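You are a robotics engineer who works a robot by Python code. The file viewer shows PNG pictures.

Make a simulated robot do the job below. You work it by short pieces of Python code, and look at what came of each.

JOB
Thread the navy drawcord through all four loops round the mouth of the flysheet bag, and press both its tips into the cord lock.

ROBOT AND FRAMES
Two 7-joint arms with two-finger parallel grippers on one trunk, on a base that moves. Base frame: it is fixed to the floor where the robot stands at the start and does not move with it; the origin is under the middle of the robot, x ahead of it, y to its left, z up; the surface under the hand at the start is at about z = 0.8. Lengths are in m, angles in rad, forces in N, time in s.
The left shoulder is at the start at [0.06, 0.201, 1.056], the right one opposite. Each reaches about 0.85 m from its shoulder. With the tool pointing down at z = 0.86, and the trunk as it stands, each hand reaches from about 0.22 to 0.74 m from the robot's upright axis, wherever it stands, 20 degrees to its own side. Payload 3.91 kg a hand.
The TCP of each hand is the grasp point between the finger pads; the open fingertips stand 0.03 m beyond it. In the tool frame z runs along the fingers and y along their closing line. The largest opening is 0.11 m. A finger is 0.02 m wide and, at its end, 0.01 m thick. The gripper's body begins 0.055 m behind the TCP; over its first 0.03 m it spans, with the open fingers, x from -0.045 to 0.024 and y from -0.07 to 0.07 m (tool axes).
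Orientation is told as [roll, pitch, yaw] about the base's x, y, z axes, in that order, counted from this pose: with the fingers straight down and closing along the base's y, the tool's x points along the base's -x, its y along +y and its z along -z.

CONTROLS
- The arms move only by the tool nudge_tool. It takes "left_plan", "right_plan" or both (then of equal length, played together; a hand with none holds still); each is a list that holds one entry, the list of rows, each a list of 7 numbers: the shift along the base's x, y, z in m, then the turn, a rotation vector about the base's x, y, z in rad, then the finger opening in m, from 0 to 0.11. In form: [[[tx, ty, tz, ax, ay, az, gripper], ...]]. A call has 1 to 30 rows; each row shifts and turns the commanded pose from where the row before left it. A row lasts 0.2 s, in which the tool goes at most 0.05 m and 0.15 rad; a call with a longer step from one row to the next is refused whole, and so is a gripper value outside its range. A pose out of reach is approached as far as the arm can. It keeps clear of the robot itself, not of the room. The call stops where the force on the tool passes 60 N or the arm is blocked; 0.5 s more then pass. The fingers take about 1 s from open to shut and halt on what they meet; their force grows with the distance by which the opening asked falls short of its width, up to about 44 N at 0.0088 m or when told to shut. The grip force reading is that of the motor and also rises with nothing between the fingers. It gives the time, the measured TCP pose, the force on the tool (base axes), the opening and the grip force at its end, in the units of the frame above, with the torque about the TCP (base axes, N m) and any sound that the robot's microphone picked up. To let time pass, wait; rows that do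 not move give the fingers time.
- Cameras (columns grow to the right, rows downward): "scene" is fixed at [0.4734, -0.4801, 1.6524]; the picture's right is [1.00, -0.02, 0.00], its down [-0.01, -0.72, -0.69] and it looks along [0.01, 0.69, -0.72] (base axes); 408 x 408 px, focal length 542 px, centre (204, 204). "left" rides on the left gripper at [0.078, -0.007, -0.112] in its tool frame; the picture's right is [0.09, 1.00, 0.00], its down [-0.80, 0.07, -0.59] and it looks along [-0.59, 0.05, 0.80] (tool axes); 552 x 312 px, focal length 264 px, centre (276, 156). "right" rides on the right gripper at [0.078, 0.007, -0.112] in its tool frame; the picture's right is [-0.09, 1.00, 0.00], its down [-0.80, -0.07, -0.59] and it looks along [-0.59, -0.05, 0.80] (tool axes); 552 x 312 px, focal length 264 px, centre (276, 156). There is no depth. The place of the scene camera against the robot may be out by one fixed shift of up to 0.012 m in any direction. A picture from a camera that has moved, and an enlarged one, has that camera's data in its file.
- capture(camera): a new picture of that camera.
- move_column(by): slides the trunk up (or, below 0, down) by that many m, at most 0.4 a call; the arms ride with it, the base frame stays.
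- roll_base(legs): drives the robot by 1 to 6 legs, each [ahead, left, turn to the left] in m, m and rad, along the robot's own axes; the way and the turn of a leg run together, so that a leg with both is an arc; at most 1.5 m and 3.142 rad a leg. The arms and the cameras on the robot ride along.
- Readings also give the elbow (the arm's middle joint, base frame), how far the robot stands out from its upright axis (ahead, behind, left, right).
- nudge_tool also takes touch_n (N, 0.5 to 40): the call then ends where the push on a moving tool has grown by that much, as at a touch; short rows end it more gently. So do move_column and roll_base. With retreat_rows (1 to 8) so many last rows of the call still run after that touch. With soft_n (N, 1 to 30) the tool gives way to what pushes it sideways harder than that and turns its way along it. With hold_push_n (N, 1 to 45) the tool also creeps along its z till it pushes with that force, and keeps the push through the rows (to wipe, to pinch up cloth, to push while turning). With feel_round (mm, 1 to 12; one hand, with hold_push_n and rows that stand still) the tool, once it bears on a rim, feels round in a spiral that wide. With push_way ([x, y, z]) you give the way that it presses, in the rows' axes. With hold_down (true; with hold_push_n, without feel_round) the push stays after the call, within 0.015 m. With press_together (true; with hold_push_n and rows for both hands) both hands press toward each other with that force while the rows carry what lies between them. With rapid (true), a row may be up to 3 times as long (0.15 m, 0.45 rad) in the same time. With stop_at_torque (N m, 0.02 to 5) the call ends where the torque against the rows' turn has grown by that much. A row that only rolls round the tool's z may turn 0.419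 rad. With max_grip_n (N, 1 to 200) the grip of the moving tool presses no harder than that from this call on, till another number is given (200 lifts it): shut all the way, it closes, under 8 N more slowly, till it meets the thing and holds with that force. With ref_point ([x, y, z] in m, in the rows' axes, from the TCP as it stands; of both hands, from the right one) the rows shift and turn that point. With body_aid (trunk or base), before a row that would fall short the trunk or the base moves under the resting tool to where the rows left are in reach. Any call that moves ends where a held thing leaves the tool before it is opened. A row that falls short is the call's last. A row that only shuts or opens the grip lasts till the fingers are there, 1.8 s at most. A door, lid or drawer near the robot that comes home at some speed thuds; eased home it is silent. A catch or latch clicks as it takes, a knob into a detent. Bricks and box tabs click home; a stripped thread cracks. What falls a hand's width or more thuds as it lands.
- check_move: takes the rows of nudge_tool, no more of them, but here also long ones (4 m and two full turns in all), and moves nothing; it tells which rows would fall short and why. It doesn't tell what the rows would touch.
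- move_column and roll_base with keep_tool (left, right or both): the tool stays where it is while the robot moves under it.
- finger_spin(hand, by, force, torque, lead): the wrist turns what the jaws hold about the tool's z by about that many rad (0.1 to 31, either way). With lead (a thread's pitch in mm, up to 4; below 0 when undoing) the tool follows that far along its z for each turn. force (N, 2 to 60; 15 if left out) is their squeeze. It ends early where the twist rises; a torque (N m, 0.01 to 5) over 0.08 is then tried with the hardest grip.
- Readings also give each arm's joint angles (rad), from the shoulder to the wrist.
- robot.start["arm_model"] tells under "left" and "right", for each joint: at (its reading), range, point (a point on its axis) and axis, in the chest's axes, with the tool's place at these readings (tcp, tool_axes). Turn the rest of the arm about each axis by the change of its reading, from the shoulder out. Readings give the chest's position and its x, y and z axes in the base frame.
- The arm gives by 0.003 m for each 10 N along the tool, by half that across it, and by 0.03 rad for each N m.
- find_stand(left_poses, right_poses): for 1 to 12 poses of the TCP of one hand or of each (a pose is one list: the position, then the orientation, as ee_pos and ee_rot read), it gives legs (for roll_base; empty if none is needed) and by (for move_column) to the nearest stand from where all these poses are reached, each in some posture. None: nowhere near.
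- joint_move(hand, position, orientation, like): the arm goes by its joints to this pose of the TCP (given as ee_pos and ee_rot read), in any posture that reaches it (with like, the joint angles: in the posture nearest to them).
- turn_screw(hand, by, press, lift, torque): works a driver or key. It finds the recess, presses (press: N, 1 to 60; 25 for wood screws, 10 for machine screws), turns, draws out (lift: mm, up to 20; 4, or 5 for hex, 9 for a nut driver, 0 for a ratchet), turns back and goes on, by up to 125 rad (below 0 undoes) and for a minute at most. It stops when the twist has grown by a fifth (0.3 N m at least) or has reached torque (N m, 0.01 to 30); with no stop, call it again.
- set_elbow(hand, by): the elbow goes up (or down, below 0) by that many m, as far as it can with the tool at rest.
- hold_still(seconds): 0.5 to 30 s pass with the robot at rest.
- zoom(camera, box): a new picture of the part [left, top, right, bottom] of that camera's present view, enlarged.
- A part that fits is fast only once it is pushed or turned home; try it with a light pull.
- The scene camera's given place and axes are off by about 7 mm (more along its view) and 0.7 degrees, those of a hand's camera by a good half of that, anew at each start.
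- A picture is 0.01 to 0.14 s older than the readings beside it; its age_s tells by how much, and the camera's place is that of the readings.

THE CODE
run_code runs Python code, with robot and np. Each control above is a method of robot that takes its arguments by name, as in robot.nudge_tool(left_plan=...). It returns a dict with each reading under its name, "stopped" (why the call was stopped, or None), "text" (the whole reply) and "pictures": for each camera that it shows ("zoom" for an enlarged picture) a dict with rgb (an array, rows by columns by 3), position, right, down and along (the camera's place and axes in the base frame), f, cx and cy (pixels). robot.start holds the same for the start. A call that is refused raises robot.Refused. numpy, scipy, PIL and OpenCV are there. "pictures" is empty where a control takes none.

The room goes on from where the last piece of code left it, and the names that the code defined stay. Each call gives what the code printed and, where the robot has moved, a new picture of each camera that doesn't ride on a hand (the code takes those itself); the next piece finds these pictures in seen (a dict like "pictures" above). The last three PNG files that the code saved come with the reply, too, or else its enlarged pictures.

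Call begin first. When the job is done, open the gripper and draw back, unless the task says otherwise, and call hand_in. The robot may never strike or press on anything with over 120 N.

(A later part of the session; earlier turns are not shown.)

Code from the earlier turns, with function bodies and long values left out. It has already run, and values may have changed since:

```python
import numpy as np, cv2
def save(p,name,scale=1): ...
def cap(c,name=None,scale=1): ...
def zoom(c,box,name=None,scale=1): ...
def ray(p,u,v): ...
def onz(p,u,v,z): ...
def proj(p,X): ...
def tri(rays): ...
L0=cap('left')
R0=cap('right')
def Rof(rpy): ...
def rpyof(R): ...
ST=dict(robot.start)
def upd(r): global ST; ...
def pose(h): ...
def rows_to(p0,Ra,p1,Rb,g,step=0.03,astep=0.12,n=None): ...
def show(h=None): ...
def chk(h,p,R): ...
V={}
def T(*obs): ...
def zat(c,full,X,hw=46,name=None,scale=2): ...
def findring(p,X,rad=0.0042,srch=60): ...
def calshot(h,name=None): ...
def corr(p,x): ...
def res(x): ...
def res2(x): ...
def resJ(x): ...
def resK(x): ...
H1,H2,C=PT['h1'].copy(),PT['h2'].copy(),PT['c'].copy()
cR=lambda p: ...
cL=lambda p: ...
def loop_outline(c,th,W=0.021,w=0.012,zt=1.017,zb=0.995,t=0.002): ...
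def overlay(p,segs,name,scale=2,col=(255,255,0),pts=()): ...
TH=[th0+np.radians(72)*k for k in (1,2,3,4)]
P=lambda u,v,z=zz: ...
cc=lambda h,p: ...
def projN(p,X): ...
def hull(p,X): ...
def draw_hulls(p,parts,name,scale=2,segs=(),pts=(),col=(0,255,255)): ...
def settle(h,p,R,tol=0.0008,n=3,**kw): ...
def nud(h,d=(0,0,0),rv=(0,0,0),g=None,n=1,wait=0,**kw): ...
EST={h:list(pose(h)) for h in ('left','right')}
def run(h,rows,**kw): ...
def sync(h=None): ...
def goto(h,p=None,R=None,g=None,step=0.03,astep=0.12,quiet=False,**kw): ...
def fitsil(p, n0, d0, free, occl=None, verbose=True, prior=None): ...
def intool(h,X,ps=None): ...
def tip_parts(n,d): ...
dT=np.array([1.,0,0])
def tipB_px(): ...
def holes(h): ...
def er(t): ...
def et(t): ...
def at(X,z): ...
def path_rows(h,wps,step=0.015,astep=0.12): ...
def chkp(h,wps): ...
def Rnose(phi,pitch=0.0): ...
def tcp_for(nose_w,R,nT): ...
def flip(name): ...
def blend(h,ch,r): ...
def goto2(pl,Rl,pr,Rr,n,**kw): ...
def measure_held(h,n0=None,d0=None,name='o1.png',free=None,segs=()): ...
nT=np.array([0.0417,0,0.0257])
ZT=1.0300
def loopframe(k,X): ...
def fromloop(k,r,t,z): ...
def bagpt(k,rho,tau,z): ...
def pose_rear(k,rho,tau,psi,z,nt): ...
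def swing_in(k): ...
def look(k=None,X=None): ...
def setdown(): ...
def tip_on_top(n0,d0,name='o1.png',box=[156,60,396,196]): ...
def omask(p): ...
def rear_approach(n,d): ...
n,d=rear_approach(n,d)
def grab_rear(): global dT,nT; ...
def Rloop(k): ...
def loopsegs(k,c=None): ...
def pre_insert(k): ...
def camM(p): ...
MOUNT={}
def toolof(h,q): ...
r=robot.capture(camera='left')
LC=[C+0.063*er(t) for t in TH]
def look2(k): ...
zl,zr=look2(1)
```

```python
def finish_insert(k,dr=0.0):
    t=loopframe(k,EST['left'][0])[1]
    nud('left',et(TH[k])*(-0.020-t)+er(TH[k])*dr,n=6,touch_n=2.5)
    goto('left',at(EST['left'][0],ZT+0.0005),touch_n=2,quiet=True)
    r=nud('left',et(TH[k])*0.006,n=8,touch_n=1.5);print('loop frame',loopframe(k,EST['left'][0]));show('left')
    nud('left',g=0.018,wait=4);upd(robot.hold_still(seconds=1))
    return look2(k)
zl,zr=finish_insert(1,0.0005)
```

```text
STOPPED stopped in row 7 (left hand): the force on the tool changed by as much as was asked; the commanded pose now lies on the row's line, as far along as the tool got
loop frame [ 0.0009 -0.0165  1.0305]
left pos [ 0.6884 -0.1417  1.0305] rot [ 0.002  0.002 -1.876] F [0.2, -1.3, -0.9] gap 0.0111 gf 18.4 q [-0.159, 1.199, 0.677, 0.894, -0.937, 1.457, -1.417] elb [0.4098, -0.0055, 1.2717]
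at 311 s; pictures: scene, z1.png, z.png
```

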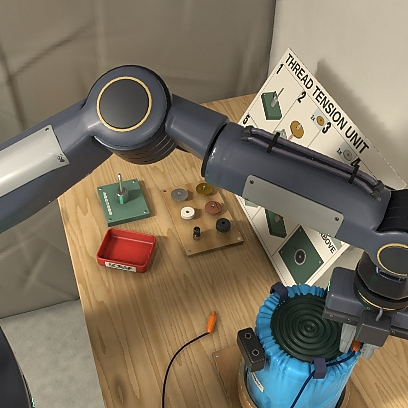

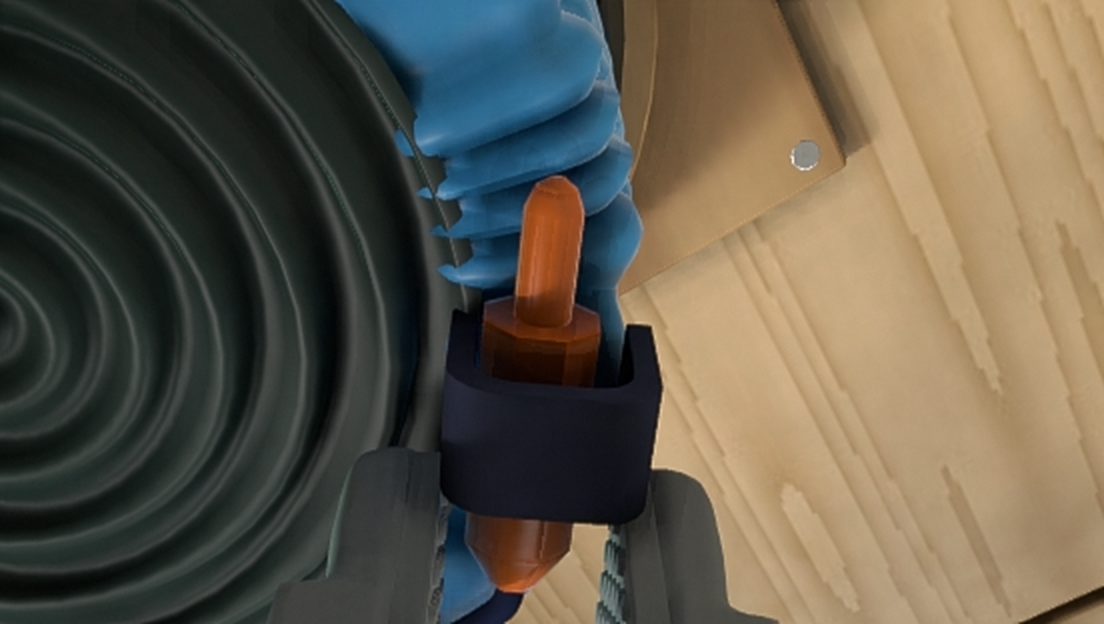

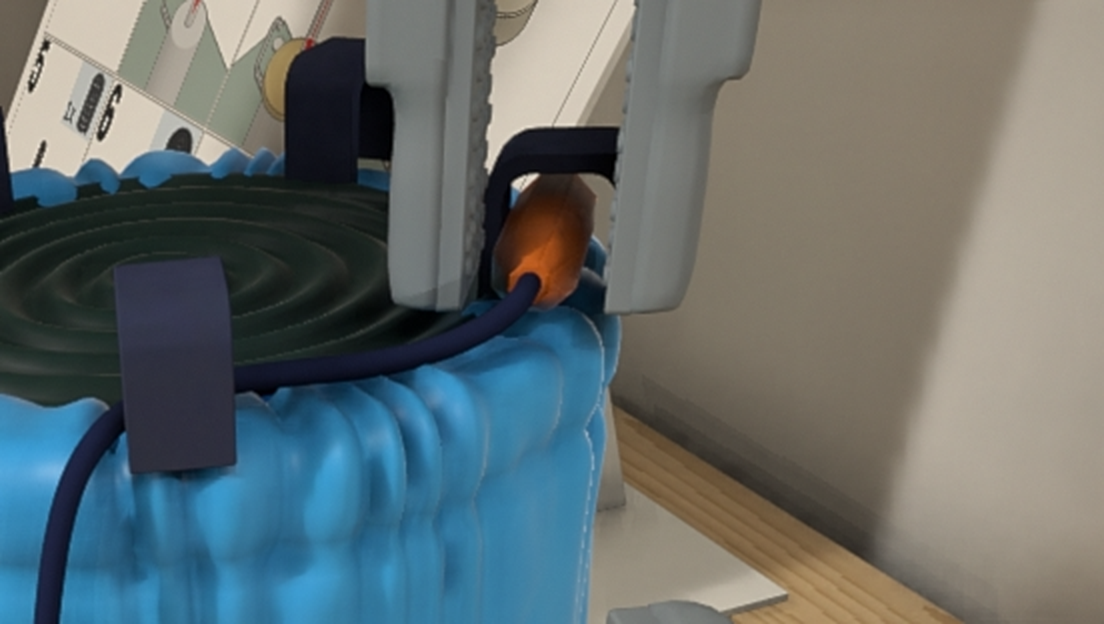

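```python
def nose_end(z,z0=1.004):
    m=omask(z).astype(np.uint8);n,lab,st,cen=cv2.connectedComponentsWithStats(m)
    ids=[i for i in range(1,n) if st[i,4]>300];i=min(ids,key=lambda i:st[i,1])
    v,u=np.nonzero(lab==i);v0=v.min();sel=(v>v0+6)&(v<v0+16)
    return onz(z,u[sel].mean()+0.5,v0,z0),(u[sel].mean()*2,v0*2)
def hop(k):
    R=Rloop(k);lf=loopframe(k,EST['left'][0])
    run('left',path_rows('left',[(fromloop(k,lf[0],lf[1]-0.0012,ZT+0.003),R),(fromloop(k,lf[0],lf[1]-0.0012,ZT+0.024),R)],step=0.006))
    goto('left',fromloop(k,lf[0],lf[1]+nT[0]-0.002,ZT+0.024),R,step=0.01,quiet=True)
    z=cL(zoom('left',[166,70,386,194]));nz,uv=nose_end(z);pt,_=toolof('left',z)
    print('nose',loopframe(k,nz),uv,'hand',loopframe(k,pt),loopframe(k,EST['left'][0]))
    tgt=EST['left'][0]+at(nz-pt,0)-et(TH[k])*0.0025
    assert np.linalg.norm((tgt-EST['left'][0])[:2])<0.006
    goto('left',at(tgt,ZT+0.021),R,quiet=True)
    goto('left',at(tgt,ZT),R,step=0.003,touch_n=2)
    z=cL(zoom('left',[166,70,386,194],'z1.png',2));nz,uv=nose_end(z);print('nose in tool',intool('left',nz,toolof('left',z)),uv)
hop(1)
```

```text
nose [-0.0011  0.0252  1.004 ] (np.float64(520.5384615384615), np.int64(200)) hand [0.0002 0.0241 1.0543] [0.0007 0.0234 1.0545]
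left pos [ 0.6993 -0.1044  1.0297] rot [-0.001 -0.001 -1.866] F [-0.8, -0.9, 0.0] gap 0.0179 gf 0.0 q [-0.122, 1.204, 0.653, 0.829, -0.925, 1.471, -1.503] elb [0.4073, 0.0041, 1.2674]
nose in tool [ 0.0037 -0.0003  0.0246] (np.float64(530.1829268292682), np.int64(290))
at 316 s; pictures: scene, z1.png
```

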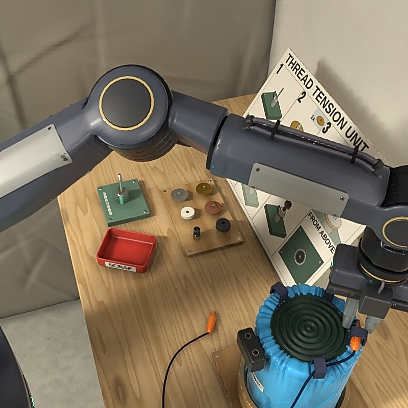

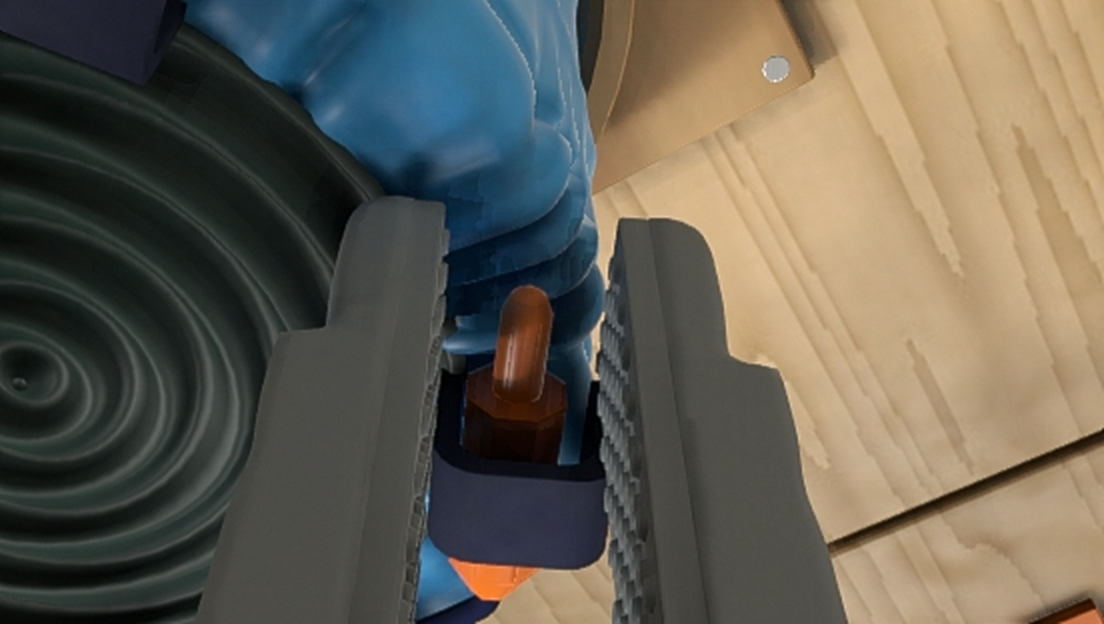

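```python
def grab_nose_pull(k,dt=0.0,dr=0.0):
    if dt or dr: nud('left',et(TH[k])*dt+er(TH[k])*dr)
    nud('left',g=0.0,wait=5,max_grip_n=15);print('gap',ST['left_finger_gap'])
    assert 0.004<ST['left_finger_gap']<0.013
    goto('left',fromloop(k,0.0,loopframe(k,EST['left'][0])[1],ZT+0.0015),quiet=True)
    r=nud('left',et(TH[k])*0.032,n=10,touch_n=3);show('left');return r
r=grab_nose_pull(1,0.0015)
zl,zr=look()
if not r['stopped']:
    save(zr,'z0.png',2);swing_in(1);zl,zr=look()
```

```text
gap 0.0049
STOPPED stopped in row 10 (left hand): the force on the tool changed by as much as was asked; the commanded pose now lies on the row's line, as far along as the tool got
left pos [ 0.7075 -0.0744  1.0317] rot [-0.004 -0.001 -1.872] F [-1.7, -2.2, 0.1] gap 0.0049 gf 14.0 q [-0.105, 1.222, 0.642, 0.735, -0.92, 1.506, -1.599] elb [0.4059, 0.0074, 1.2585]
at 323 s; pictures: scene, z.png, z2.png
```

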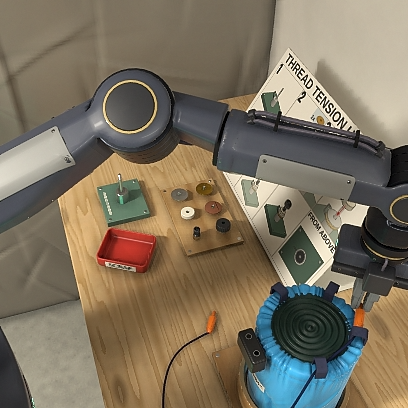

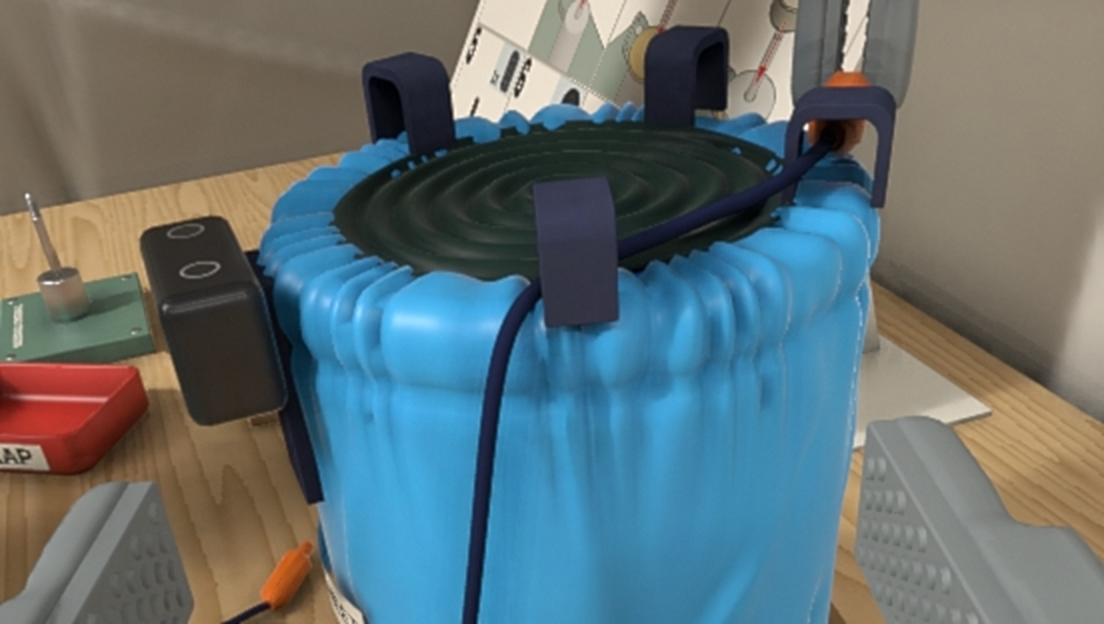

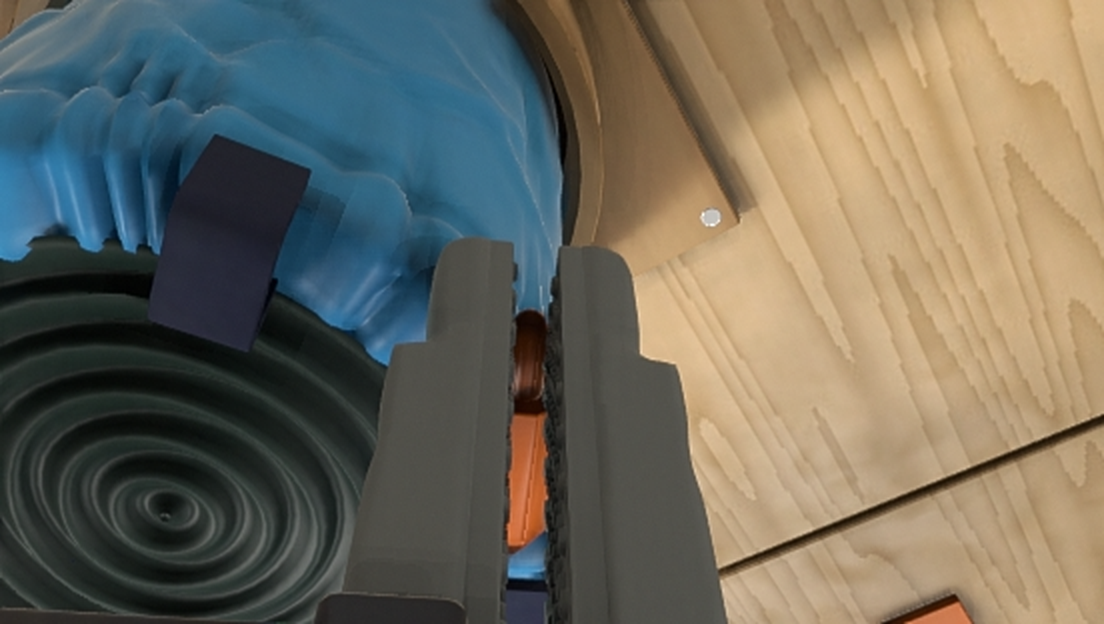

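```python
r=upd(robot.hold_still(seconds=2));print(r['left_wrist_force'])
f=cR(cap('right','r.png',2))
zr=cR(zat('right',f,at(LC[0],1.0),46,'z.png'))
zoom('scene',[150,290,380,408],'z1.png',2);
```

```text
[-1.3, -1.0, -1.2]
at 325 s; pictures: scene, r.png, z.png, z1.png
```

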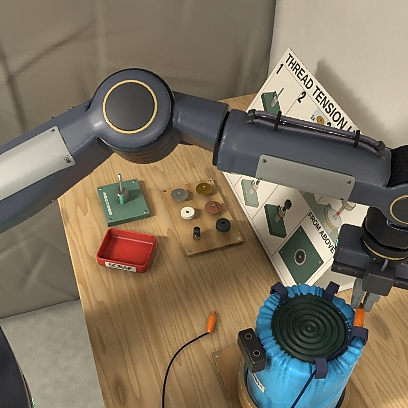

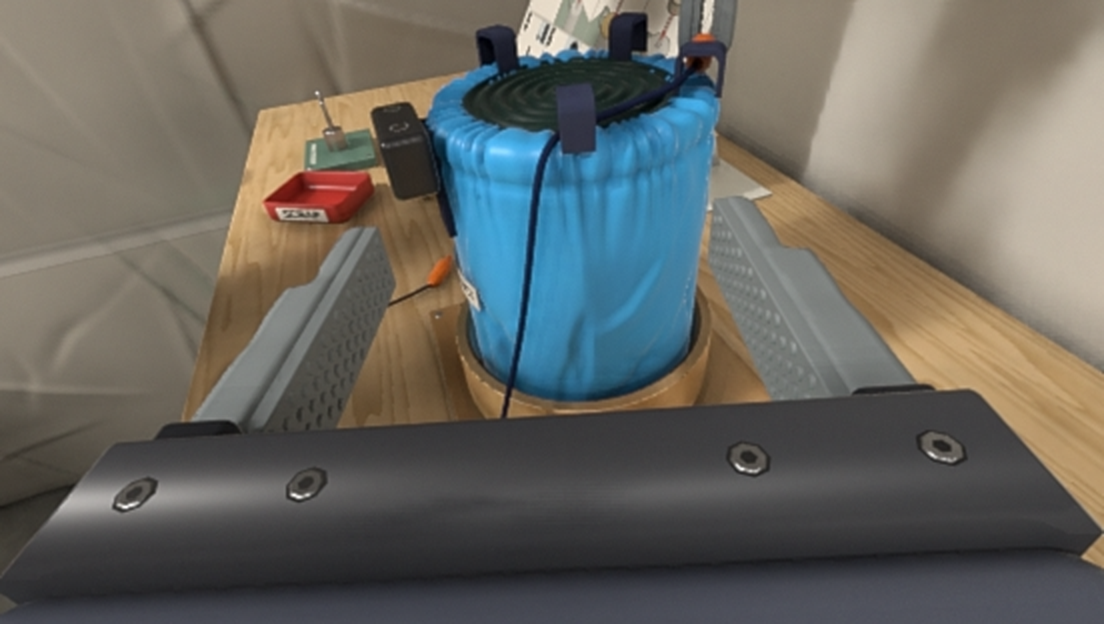

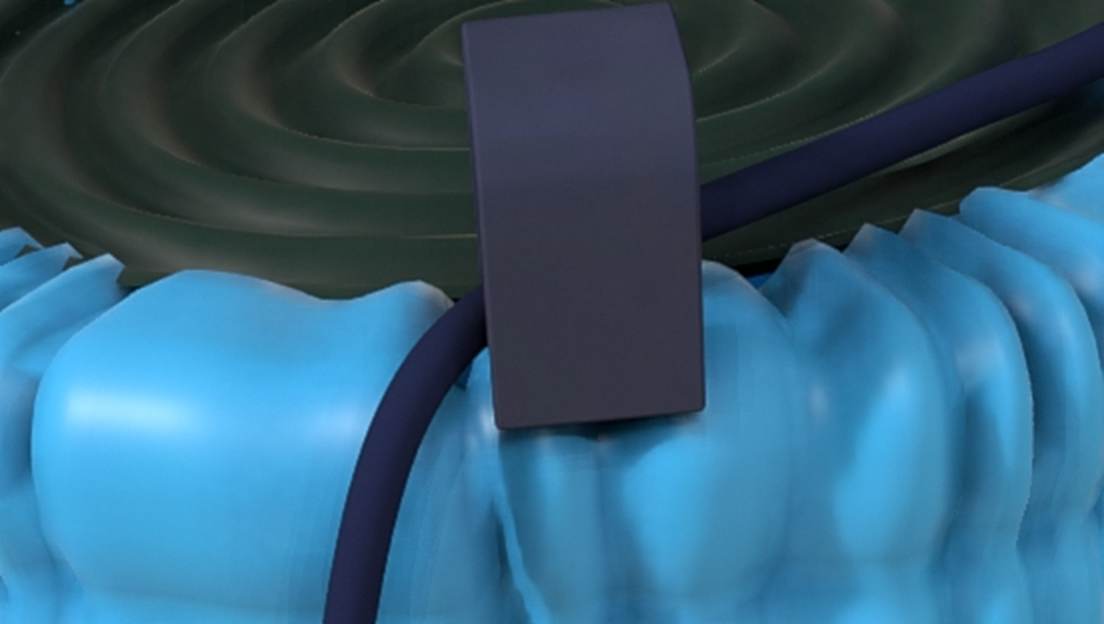

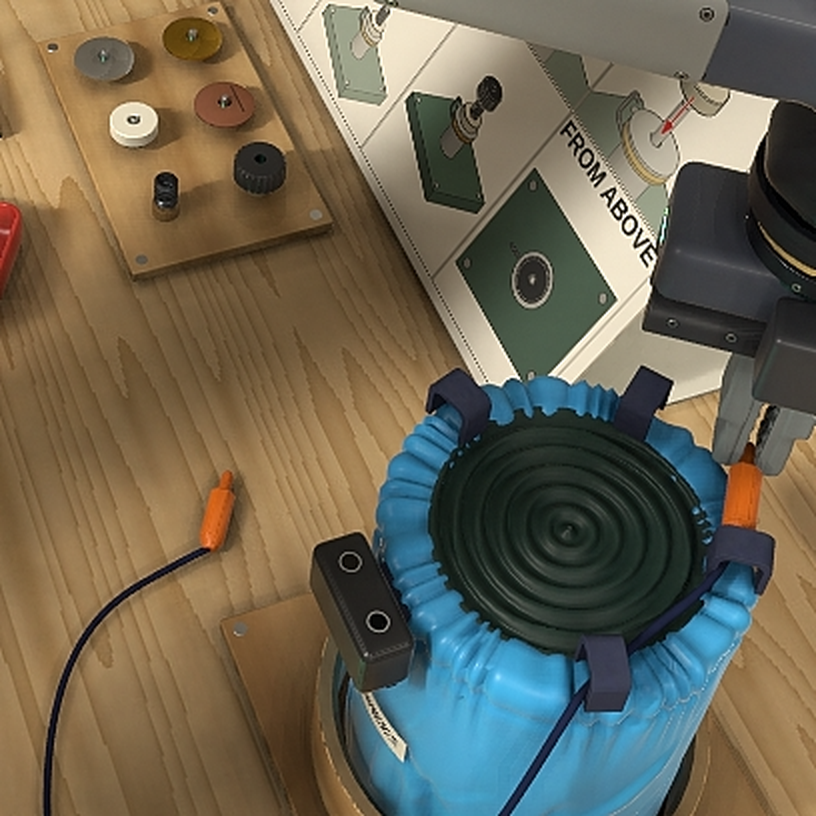

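```python
def F(h='left',s=0.6): return np.array(upd(robot.hold_still(seconds=s))[h+'_wrist_force'])
nud('left',-et(TH[1])*0.005,n=2);print('relaxed',F(s=1))
f=cR(cap('right'));zr=cR(zat('right',f,at(C,1.005),130,'z0.png'))
for i in range(5):
    r=nud('left',et(TH[1])*0.003+np.array([0,0,0.0005]),n=3,touch_n=3);print(i,loopframe(1,EST['left'][0]),F())
    if r['stopped']: break
f=cR(cap('right'));zr=cR(zat('right',f,at(C,1.005),130,'z.png'))
```

```text
relaxed [-0.2  0.  -0.8]
0 [-0.0008  0.0514  1.0321] [0.1 0.5 0.4]
1 [-0.0008  0.0542  1.0326] [-2.  -1.4 -0.2]
2 [-0.0011  0.0567  1.0328] [-0.6 -2.2  0.2]
3 [-0.0007  0.0593  1.0334] [-1.8 -4.1 -0.4]
4 [-0.0007  0.0621  1.0339] [-2.7 -4.1 -0.2]
at 336 s; pictures: scene, z0.png, z.png
```

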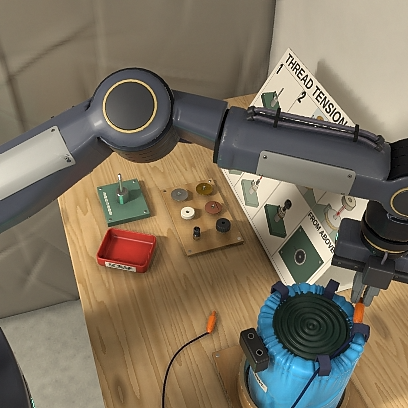

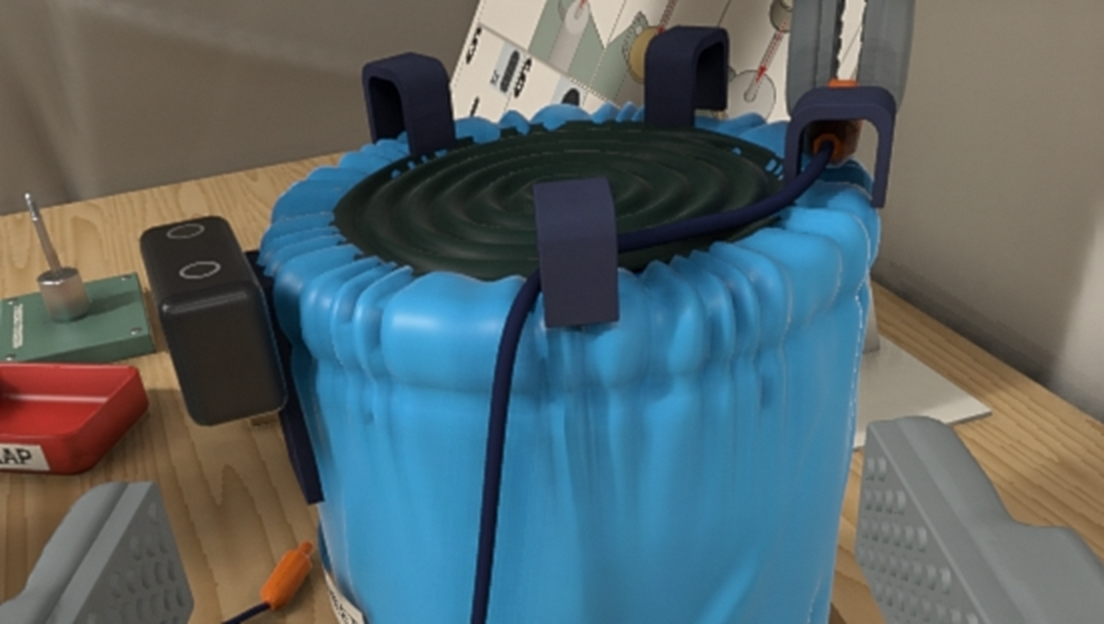

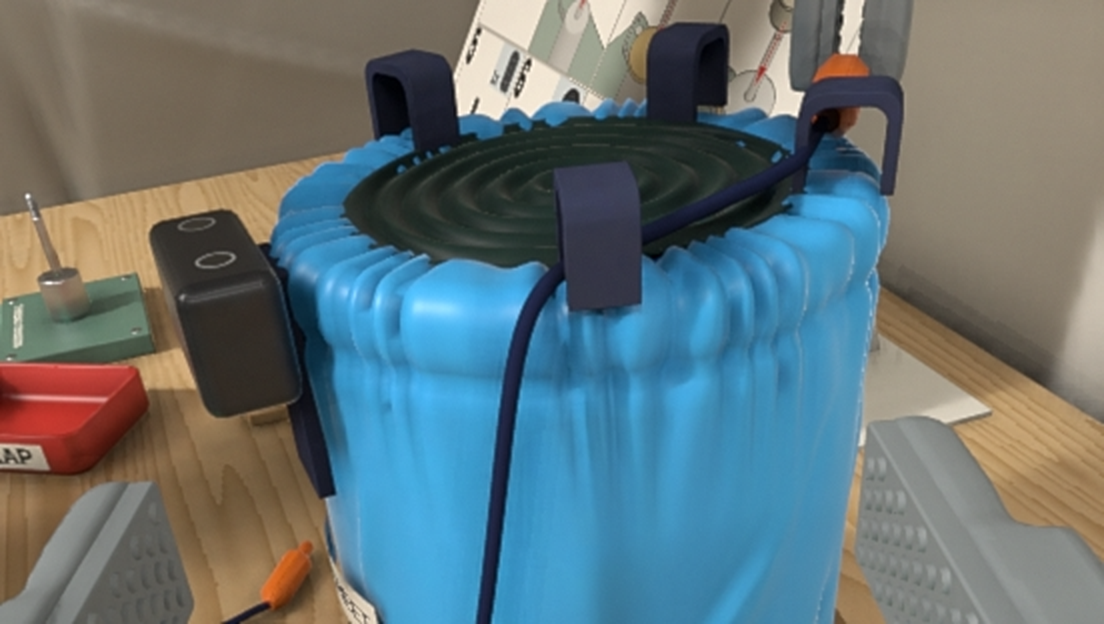

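```python
goto('left',fromloop(1,0,0.050,ZT+0.002),step=0.002);print(F(s=1))
f=cR(cap('right'));zr=cR(zat('right',f,at(C,1.005),130,'z0.png'))
RE=Rof([0,1.5,-np.pi+0.45])
W=[([0.55,-0.30,1.02],Rof([0,1.5,-2.0])),([0.525,-0.225,1.0],RE)]
print(chkp('right',W))
```

```text
left pos [ 0.7086 -0.0764  1.0336] rot [-0.006  0.002 -1.87 ] F [1.1, 0.3, -0.1] gap 0.0049 gf 14.1 q [-0.108, 1.215, 0.635, 0.747, -0.915, 1.499, -1.59] elb [0.409, 0.0081, 1.261]
[ 1.9  1.  -0.6]
every row is in reach
at 341 s; pictures: scene, z0.png
```

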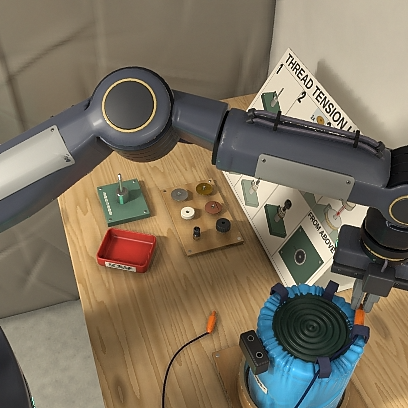

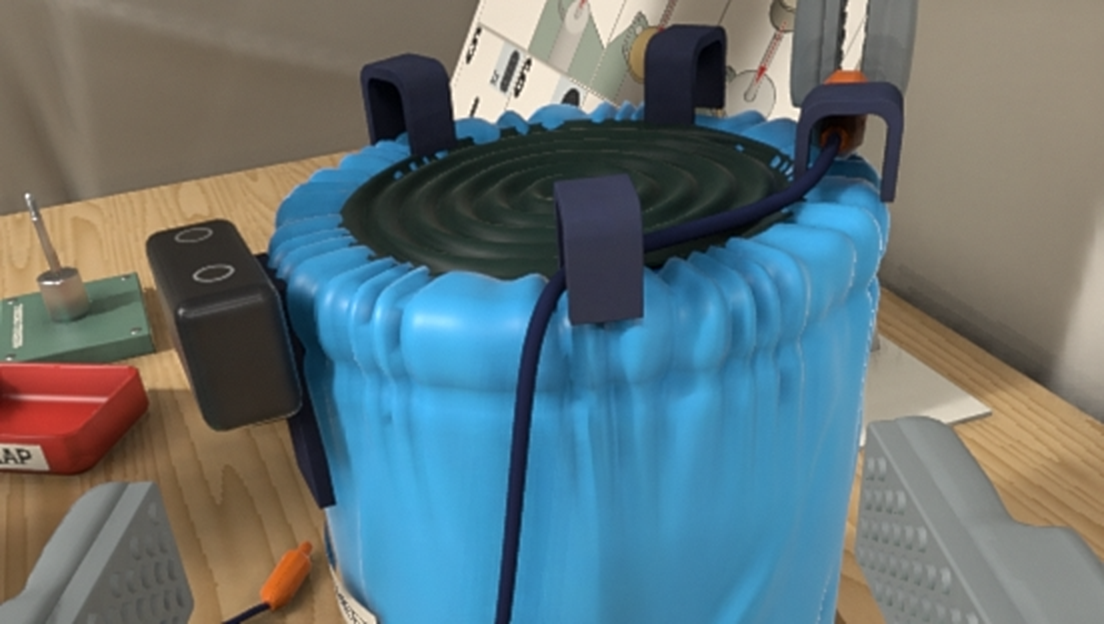

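```python
nud('left',er(TH[1])*0.002+et(TH[1])*0.002-np.array([0,0,0.001]),n=2);print(F(s=1))
run('right',path_rows('right',W,step=0.02));show('right')
f=cR(cap('right','r.png',2))
zr=cR(zat('right',f,at(LC[0]+et(TH[0])*0.003,1.0),46,'z.png'))
```

```text
[-0.2  0.3  0.2]
right pos [ 0.5219 -0.2239  0.9994] rot [ 0.054  1.493 -2.641] F [-1.4, 0.2, -0.1] gap 0.0897 gf 0.0 q [0.361, 1.506, 0.653, 2.421, 2.869, 1.967, -1.183] elb [0.5637, -0.4952, 1.1162]
at 345 s; pictures: scene, r.png, z.png
```

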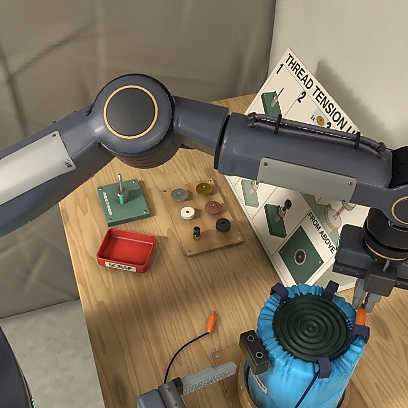

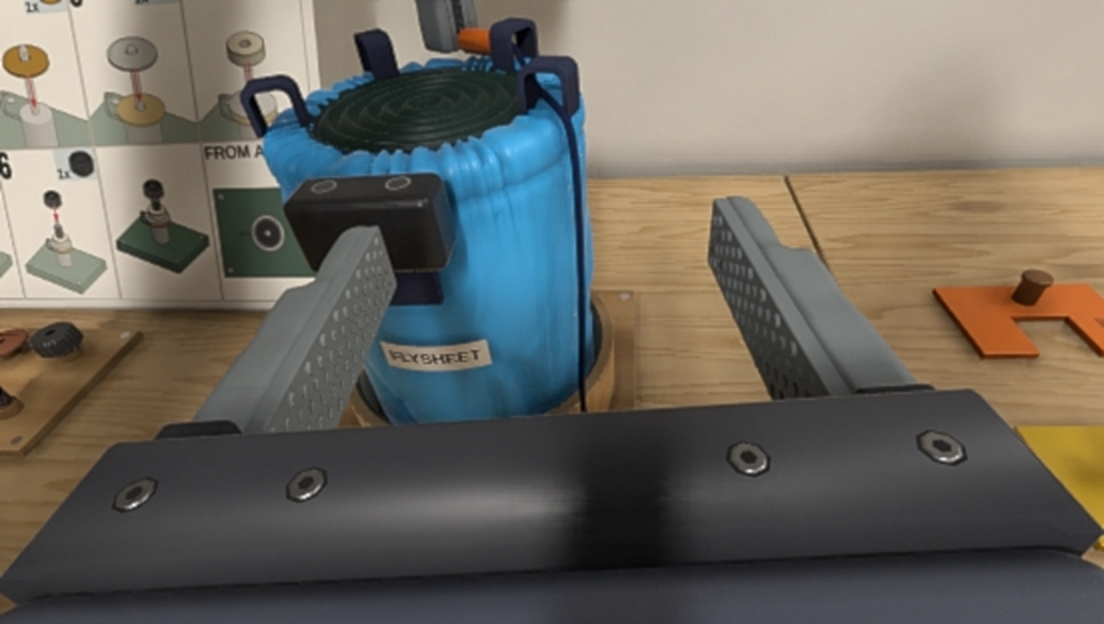

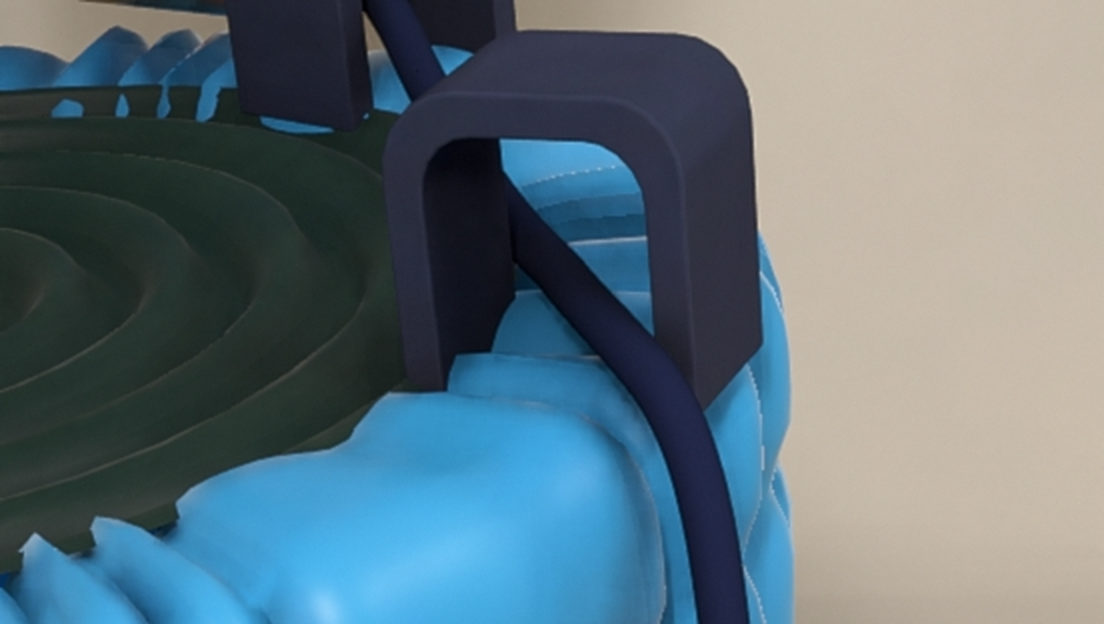

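```python
run('right',path_rows('right',[([0.55,-0.30,1.02],Rof([0,1.5,-2.0])),([0.58,-0.33,1.04],Rof([0,1.3,-1.57])),([0.52,-0.33,1.06],Rof([0,0.6,-1.57])),([0.48,-0.28,1.02],Rof([0,0.0,-1.57]))],step=0.025));show('right')
goto('right',[0.45,-0.24,1.0],[0,0,-0.3])
V['t1']=cR(cap('right','r.png',2))
```

```text
right pos [ 0.4788 -0.2791  1.0205] rot [-0.004  0.004 -1.572] F [0.0, 0.1, 0.5] gap 0.0897 gf 0.1 q [-0.475, 0.459, -0.051, 2.087, -0.415, 0.789, 2.628] elb [0.3681, -0.4728, 1.4479]
right pos [ 0.4512 -0.2398  1.001 ] rot [ 0.001  0.004 -0.301] F [-0.7, 0.7, 0.8] gap 0.0897 gf 0.1 q [-0.353, 0.583, 0.244, 2.079, -0.613, 0.794, 1.679] elb [0.4074, -0.4606, 1.4224]
at 353 s; pictures: scene, r.png
```

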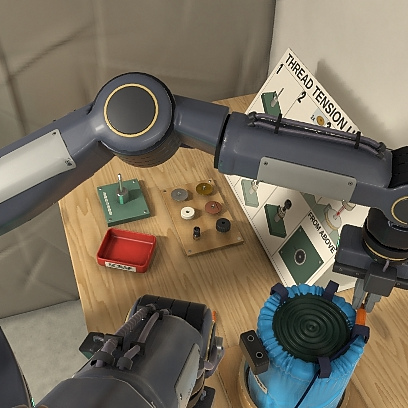

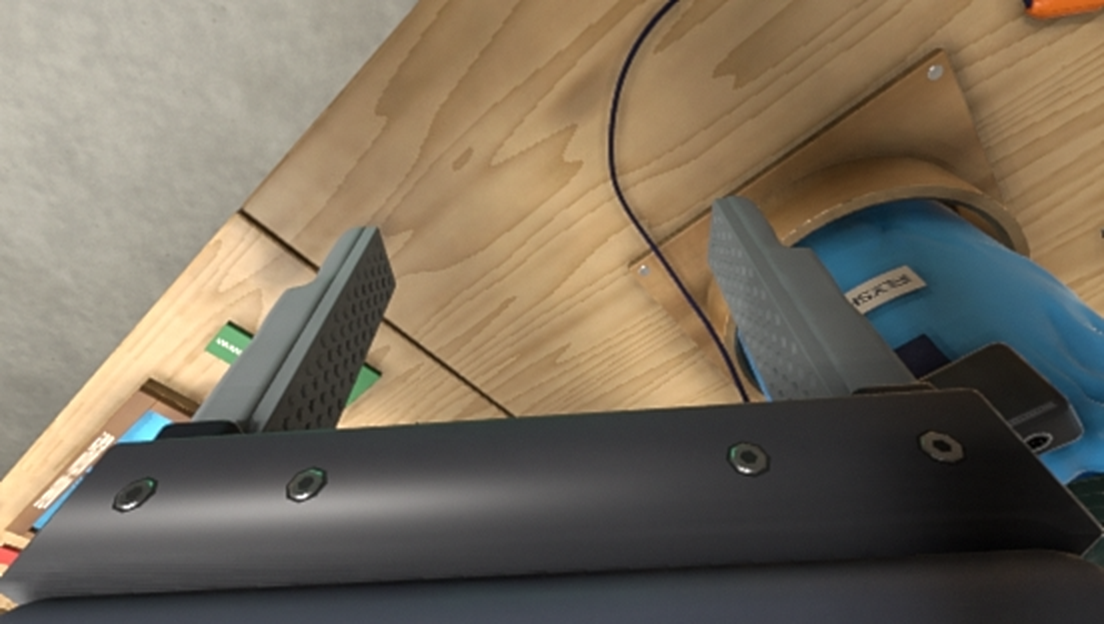

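```python
f=V['t1']
pts=[(676,0),(640,42),(620,85),(611,130),(613,175),(630,212),(658,252),(700,315),(745,400)]
Q=np.array([onz(f,u/2,v/2,0.8018) for u,v in pts]);print(Q)
print('B',onz(f,1030/2,8/2,0.806))
goto('right',[0.47,-0.27,0.95],[0,0,0.5])
V['t2']=cR(cap('right'))
overlay(V['t2'],[],'r.png',pts=Q);
```

```text
[[ 0.4359 -0.1667  0.8018]
 [ 0.4471 -0.1884  0.8018]
 [ 0.4629 -0.2043  0.8018]
 [ 0.4837 -0.2164  0.8018]
 [ 0.509  -0.2237  0.8018]
 [ 0.5355 -0.2216  0.8018]
 [ 0.5692 -0.2132  0.8018]
 [ 0.6293 -0.1997  0.8018]
 [ 0.7252 -0.1858  0.8018]]
B [ 0.504 -0.009  0.806]
right pos [ 0.4694 -0.2702  0.9491] rot [-0.003 -0.001  0.508] F [0.4, 0.3, 0.6] gap 0.0897 gf 0.1 q [-0.162, 0.679, 0.297, 2.135, -0.864, 0.696, 0.979] elb [0.4479, -0.468, 1.3962]
at 354 s; pictures: scene, r.png
```

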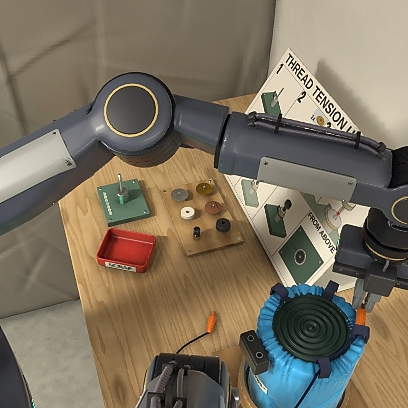

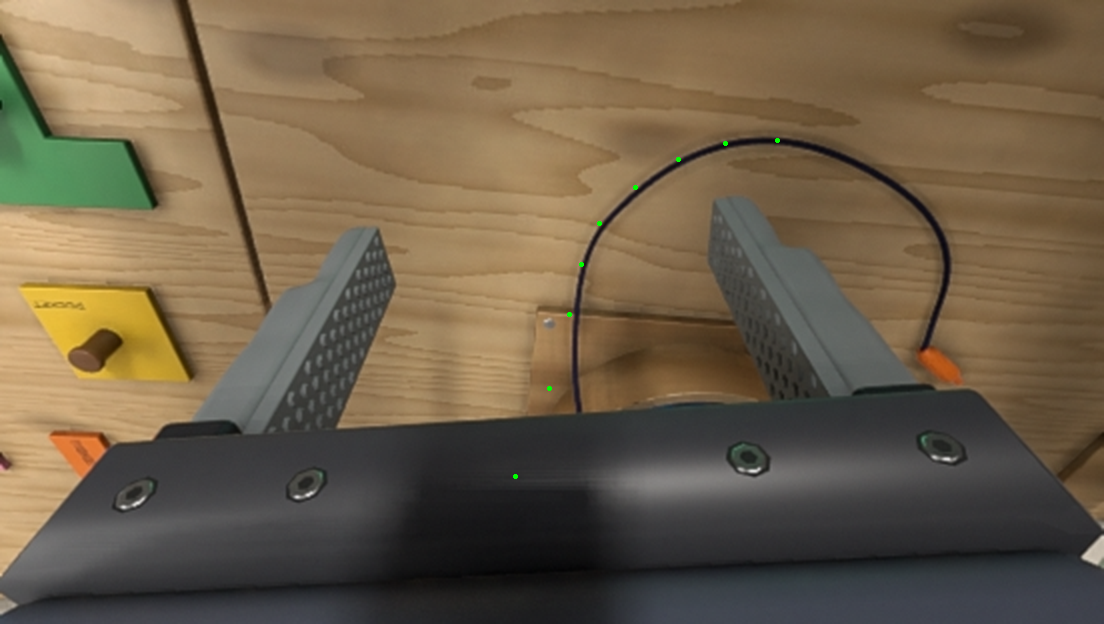

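```python
PP=np.array([0.474,-0.2115,0.0]);RP=Rof([0,0,-0.52])
print(chk('right',at(PP,0.83),RP))
goto('right',[0.46,-0.23,0.93],RP,g=0.025,quiet=True)
goto('right',at(PP,0.845),RP,step=0.015,touch_n=3)
z=cR(zoom('right',[166,60,386,184]))
p0,Ra=pose('right');overlay(z,[],'z.png',pts=[at(p0,0.8018)]);
```

```text
every row is in reach
right pos [ 0.4742 -0.2111  0.8454] rot [-0.004  0.002 -0.516] F [-0.3, -0.7, -1.1] gap 0.0271 gf 0.0 q [-0.456, 1.058, -0.042, 1.932, -0.764, 0.41, 2.0] elb [0.462, -0.3343, 1.3374]
at 362 s; pictures: scene, z.png
```

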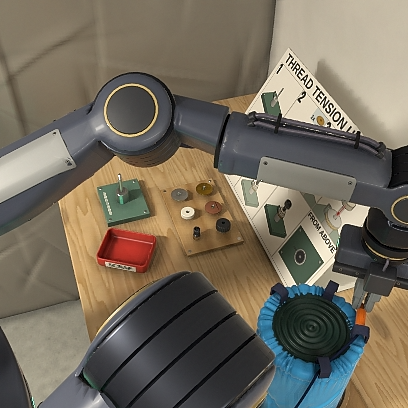

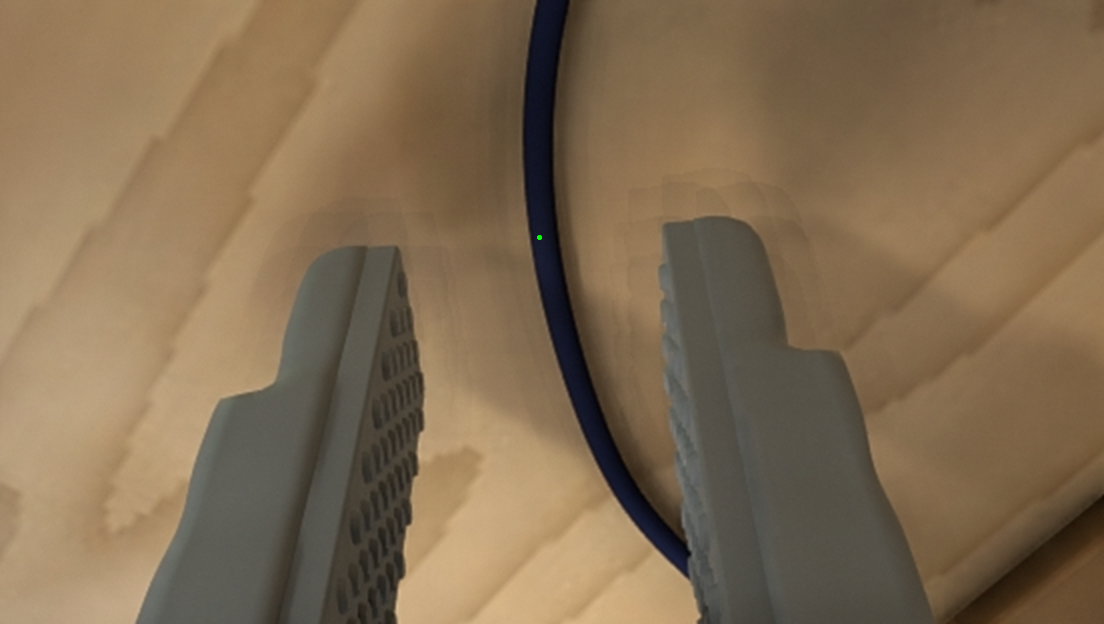

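```python
r=nud('right',(0,0,-0.02),n=20,touch_n=2);show('right')
nud('right',(0,0,-0.0003),g=0.0,wait=7,max_grip_n=12);show('right')
goto('right',EST['right'][0]+[-0.01,0,0.05],step=0.008)
z=cR(zoom('right',[136,40,416,200],'z.png',2))
```

```text
STOPPED stopped in row 17 (right hand): the force on the tool changed by as much as was asked; the commanded pose now lies on the row's line, as far along as the tool got
right pos [ 0.474  -0.211   0.8307] rot [ 0.     0.001 -0.518] F [-0.2, 0.0, 1.3] gap 0.0271 gf 0.1 q [-0.468, 1.101, -0.07, 1.92, -0.773, 0.367, 2.014] elb [0.4628, -0.3281, 1.3284]
right pos [ 0.4737 -0.2113  0.8307] rot [ 0.     0.    -0.518] F [-0.1, 1.3, 2.0] gap 0.0027 gf 14.0 q [-0.473, 1.101, -0.073, 1.922, -0.771, 0.367, 2.016] elb [0.4643, -0.324, 1.3283]
right pos [ 0.4644 -0.211   0.88  ] rot [-0.002  0.    -0.518] F [0.7, 0.1, 0.1] gap 0.0027 gf 13.3 q [-0.487, 0.958, -0.014, 1.981, -0.71, 0.469, 1.983] elb [0.4434, -0.3484, 1.3622]
at 372 s; pictures: scene, z.png
```

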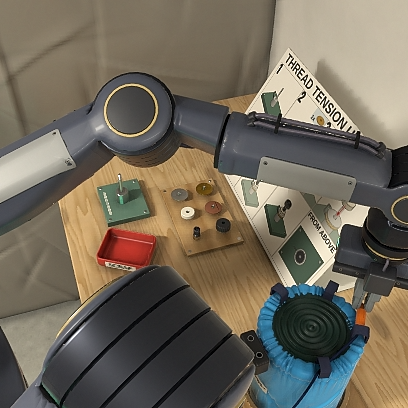

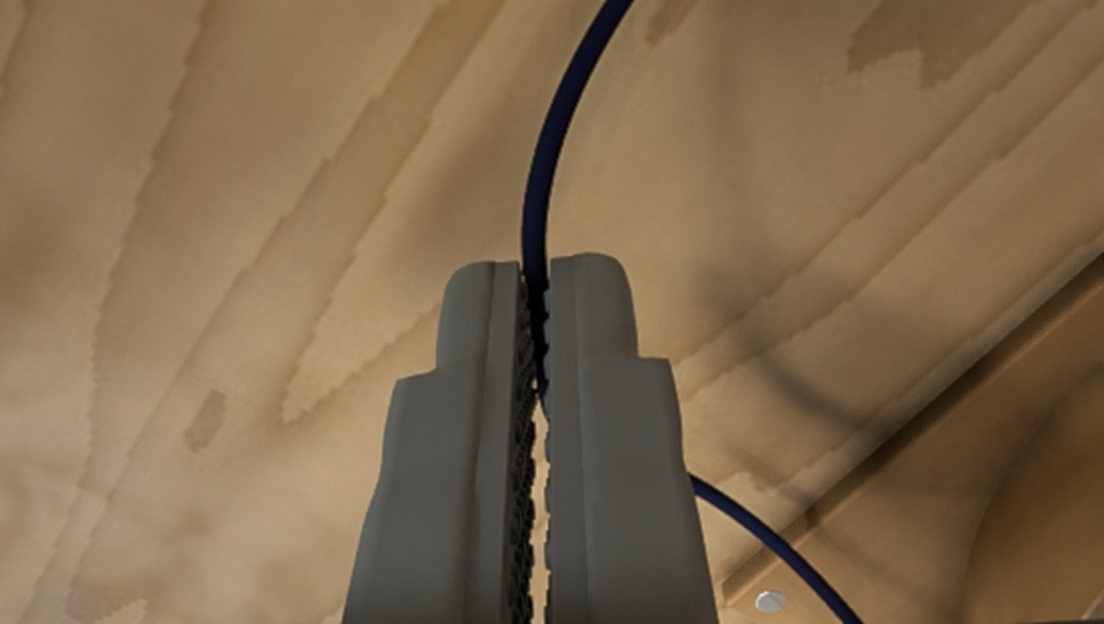

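```python
def pin(P,rpy):
    R=Rof(rpy);return (np.array(P)-R[:,2]*0.028,R)
W=[pin([0.44,-0.24,0.95],[0,0,-0.2]),pin([0.43,-0.25,1.06],[0,-0.2,0.1]),pin([0.435,-0.225,1.16],[0.3,-0.45,0.25])]
print(chkp('right',W))
run('right',path_rows('right',W,step=0.008),touch_n=3);upd(robot.hold_still(seconds=2));show('right')
f=cR(cap('right','r.png',2));
zoom('scene',[170,220,390,408],'z1.png',2);
```

```text
every row is in reach
right pos [ 0.4271 -0.2384  1.1832] rot [ 0.306 -0.451  0.246] F [-0.4, 0.6, 0.4] gap 0.0027 gf 13.4 q [-0.457, -0.049, 0.356, 2.18, -0.487, 0.773, 1.037] elb [0.2533, -0.5974, 1.4503]
at 387 s; pictures: scene, r.png, z1.png
```

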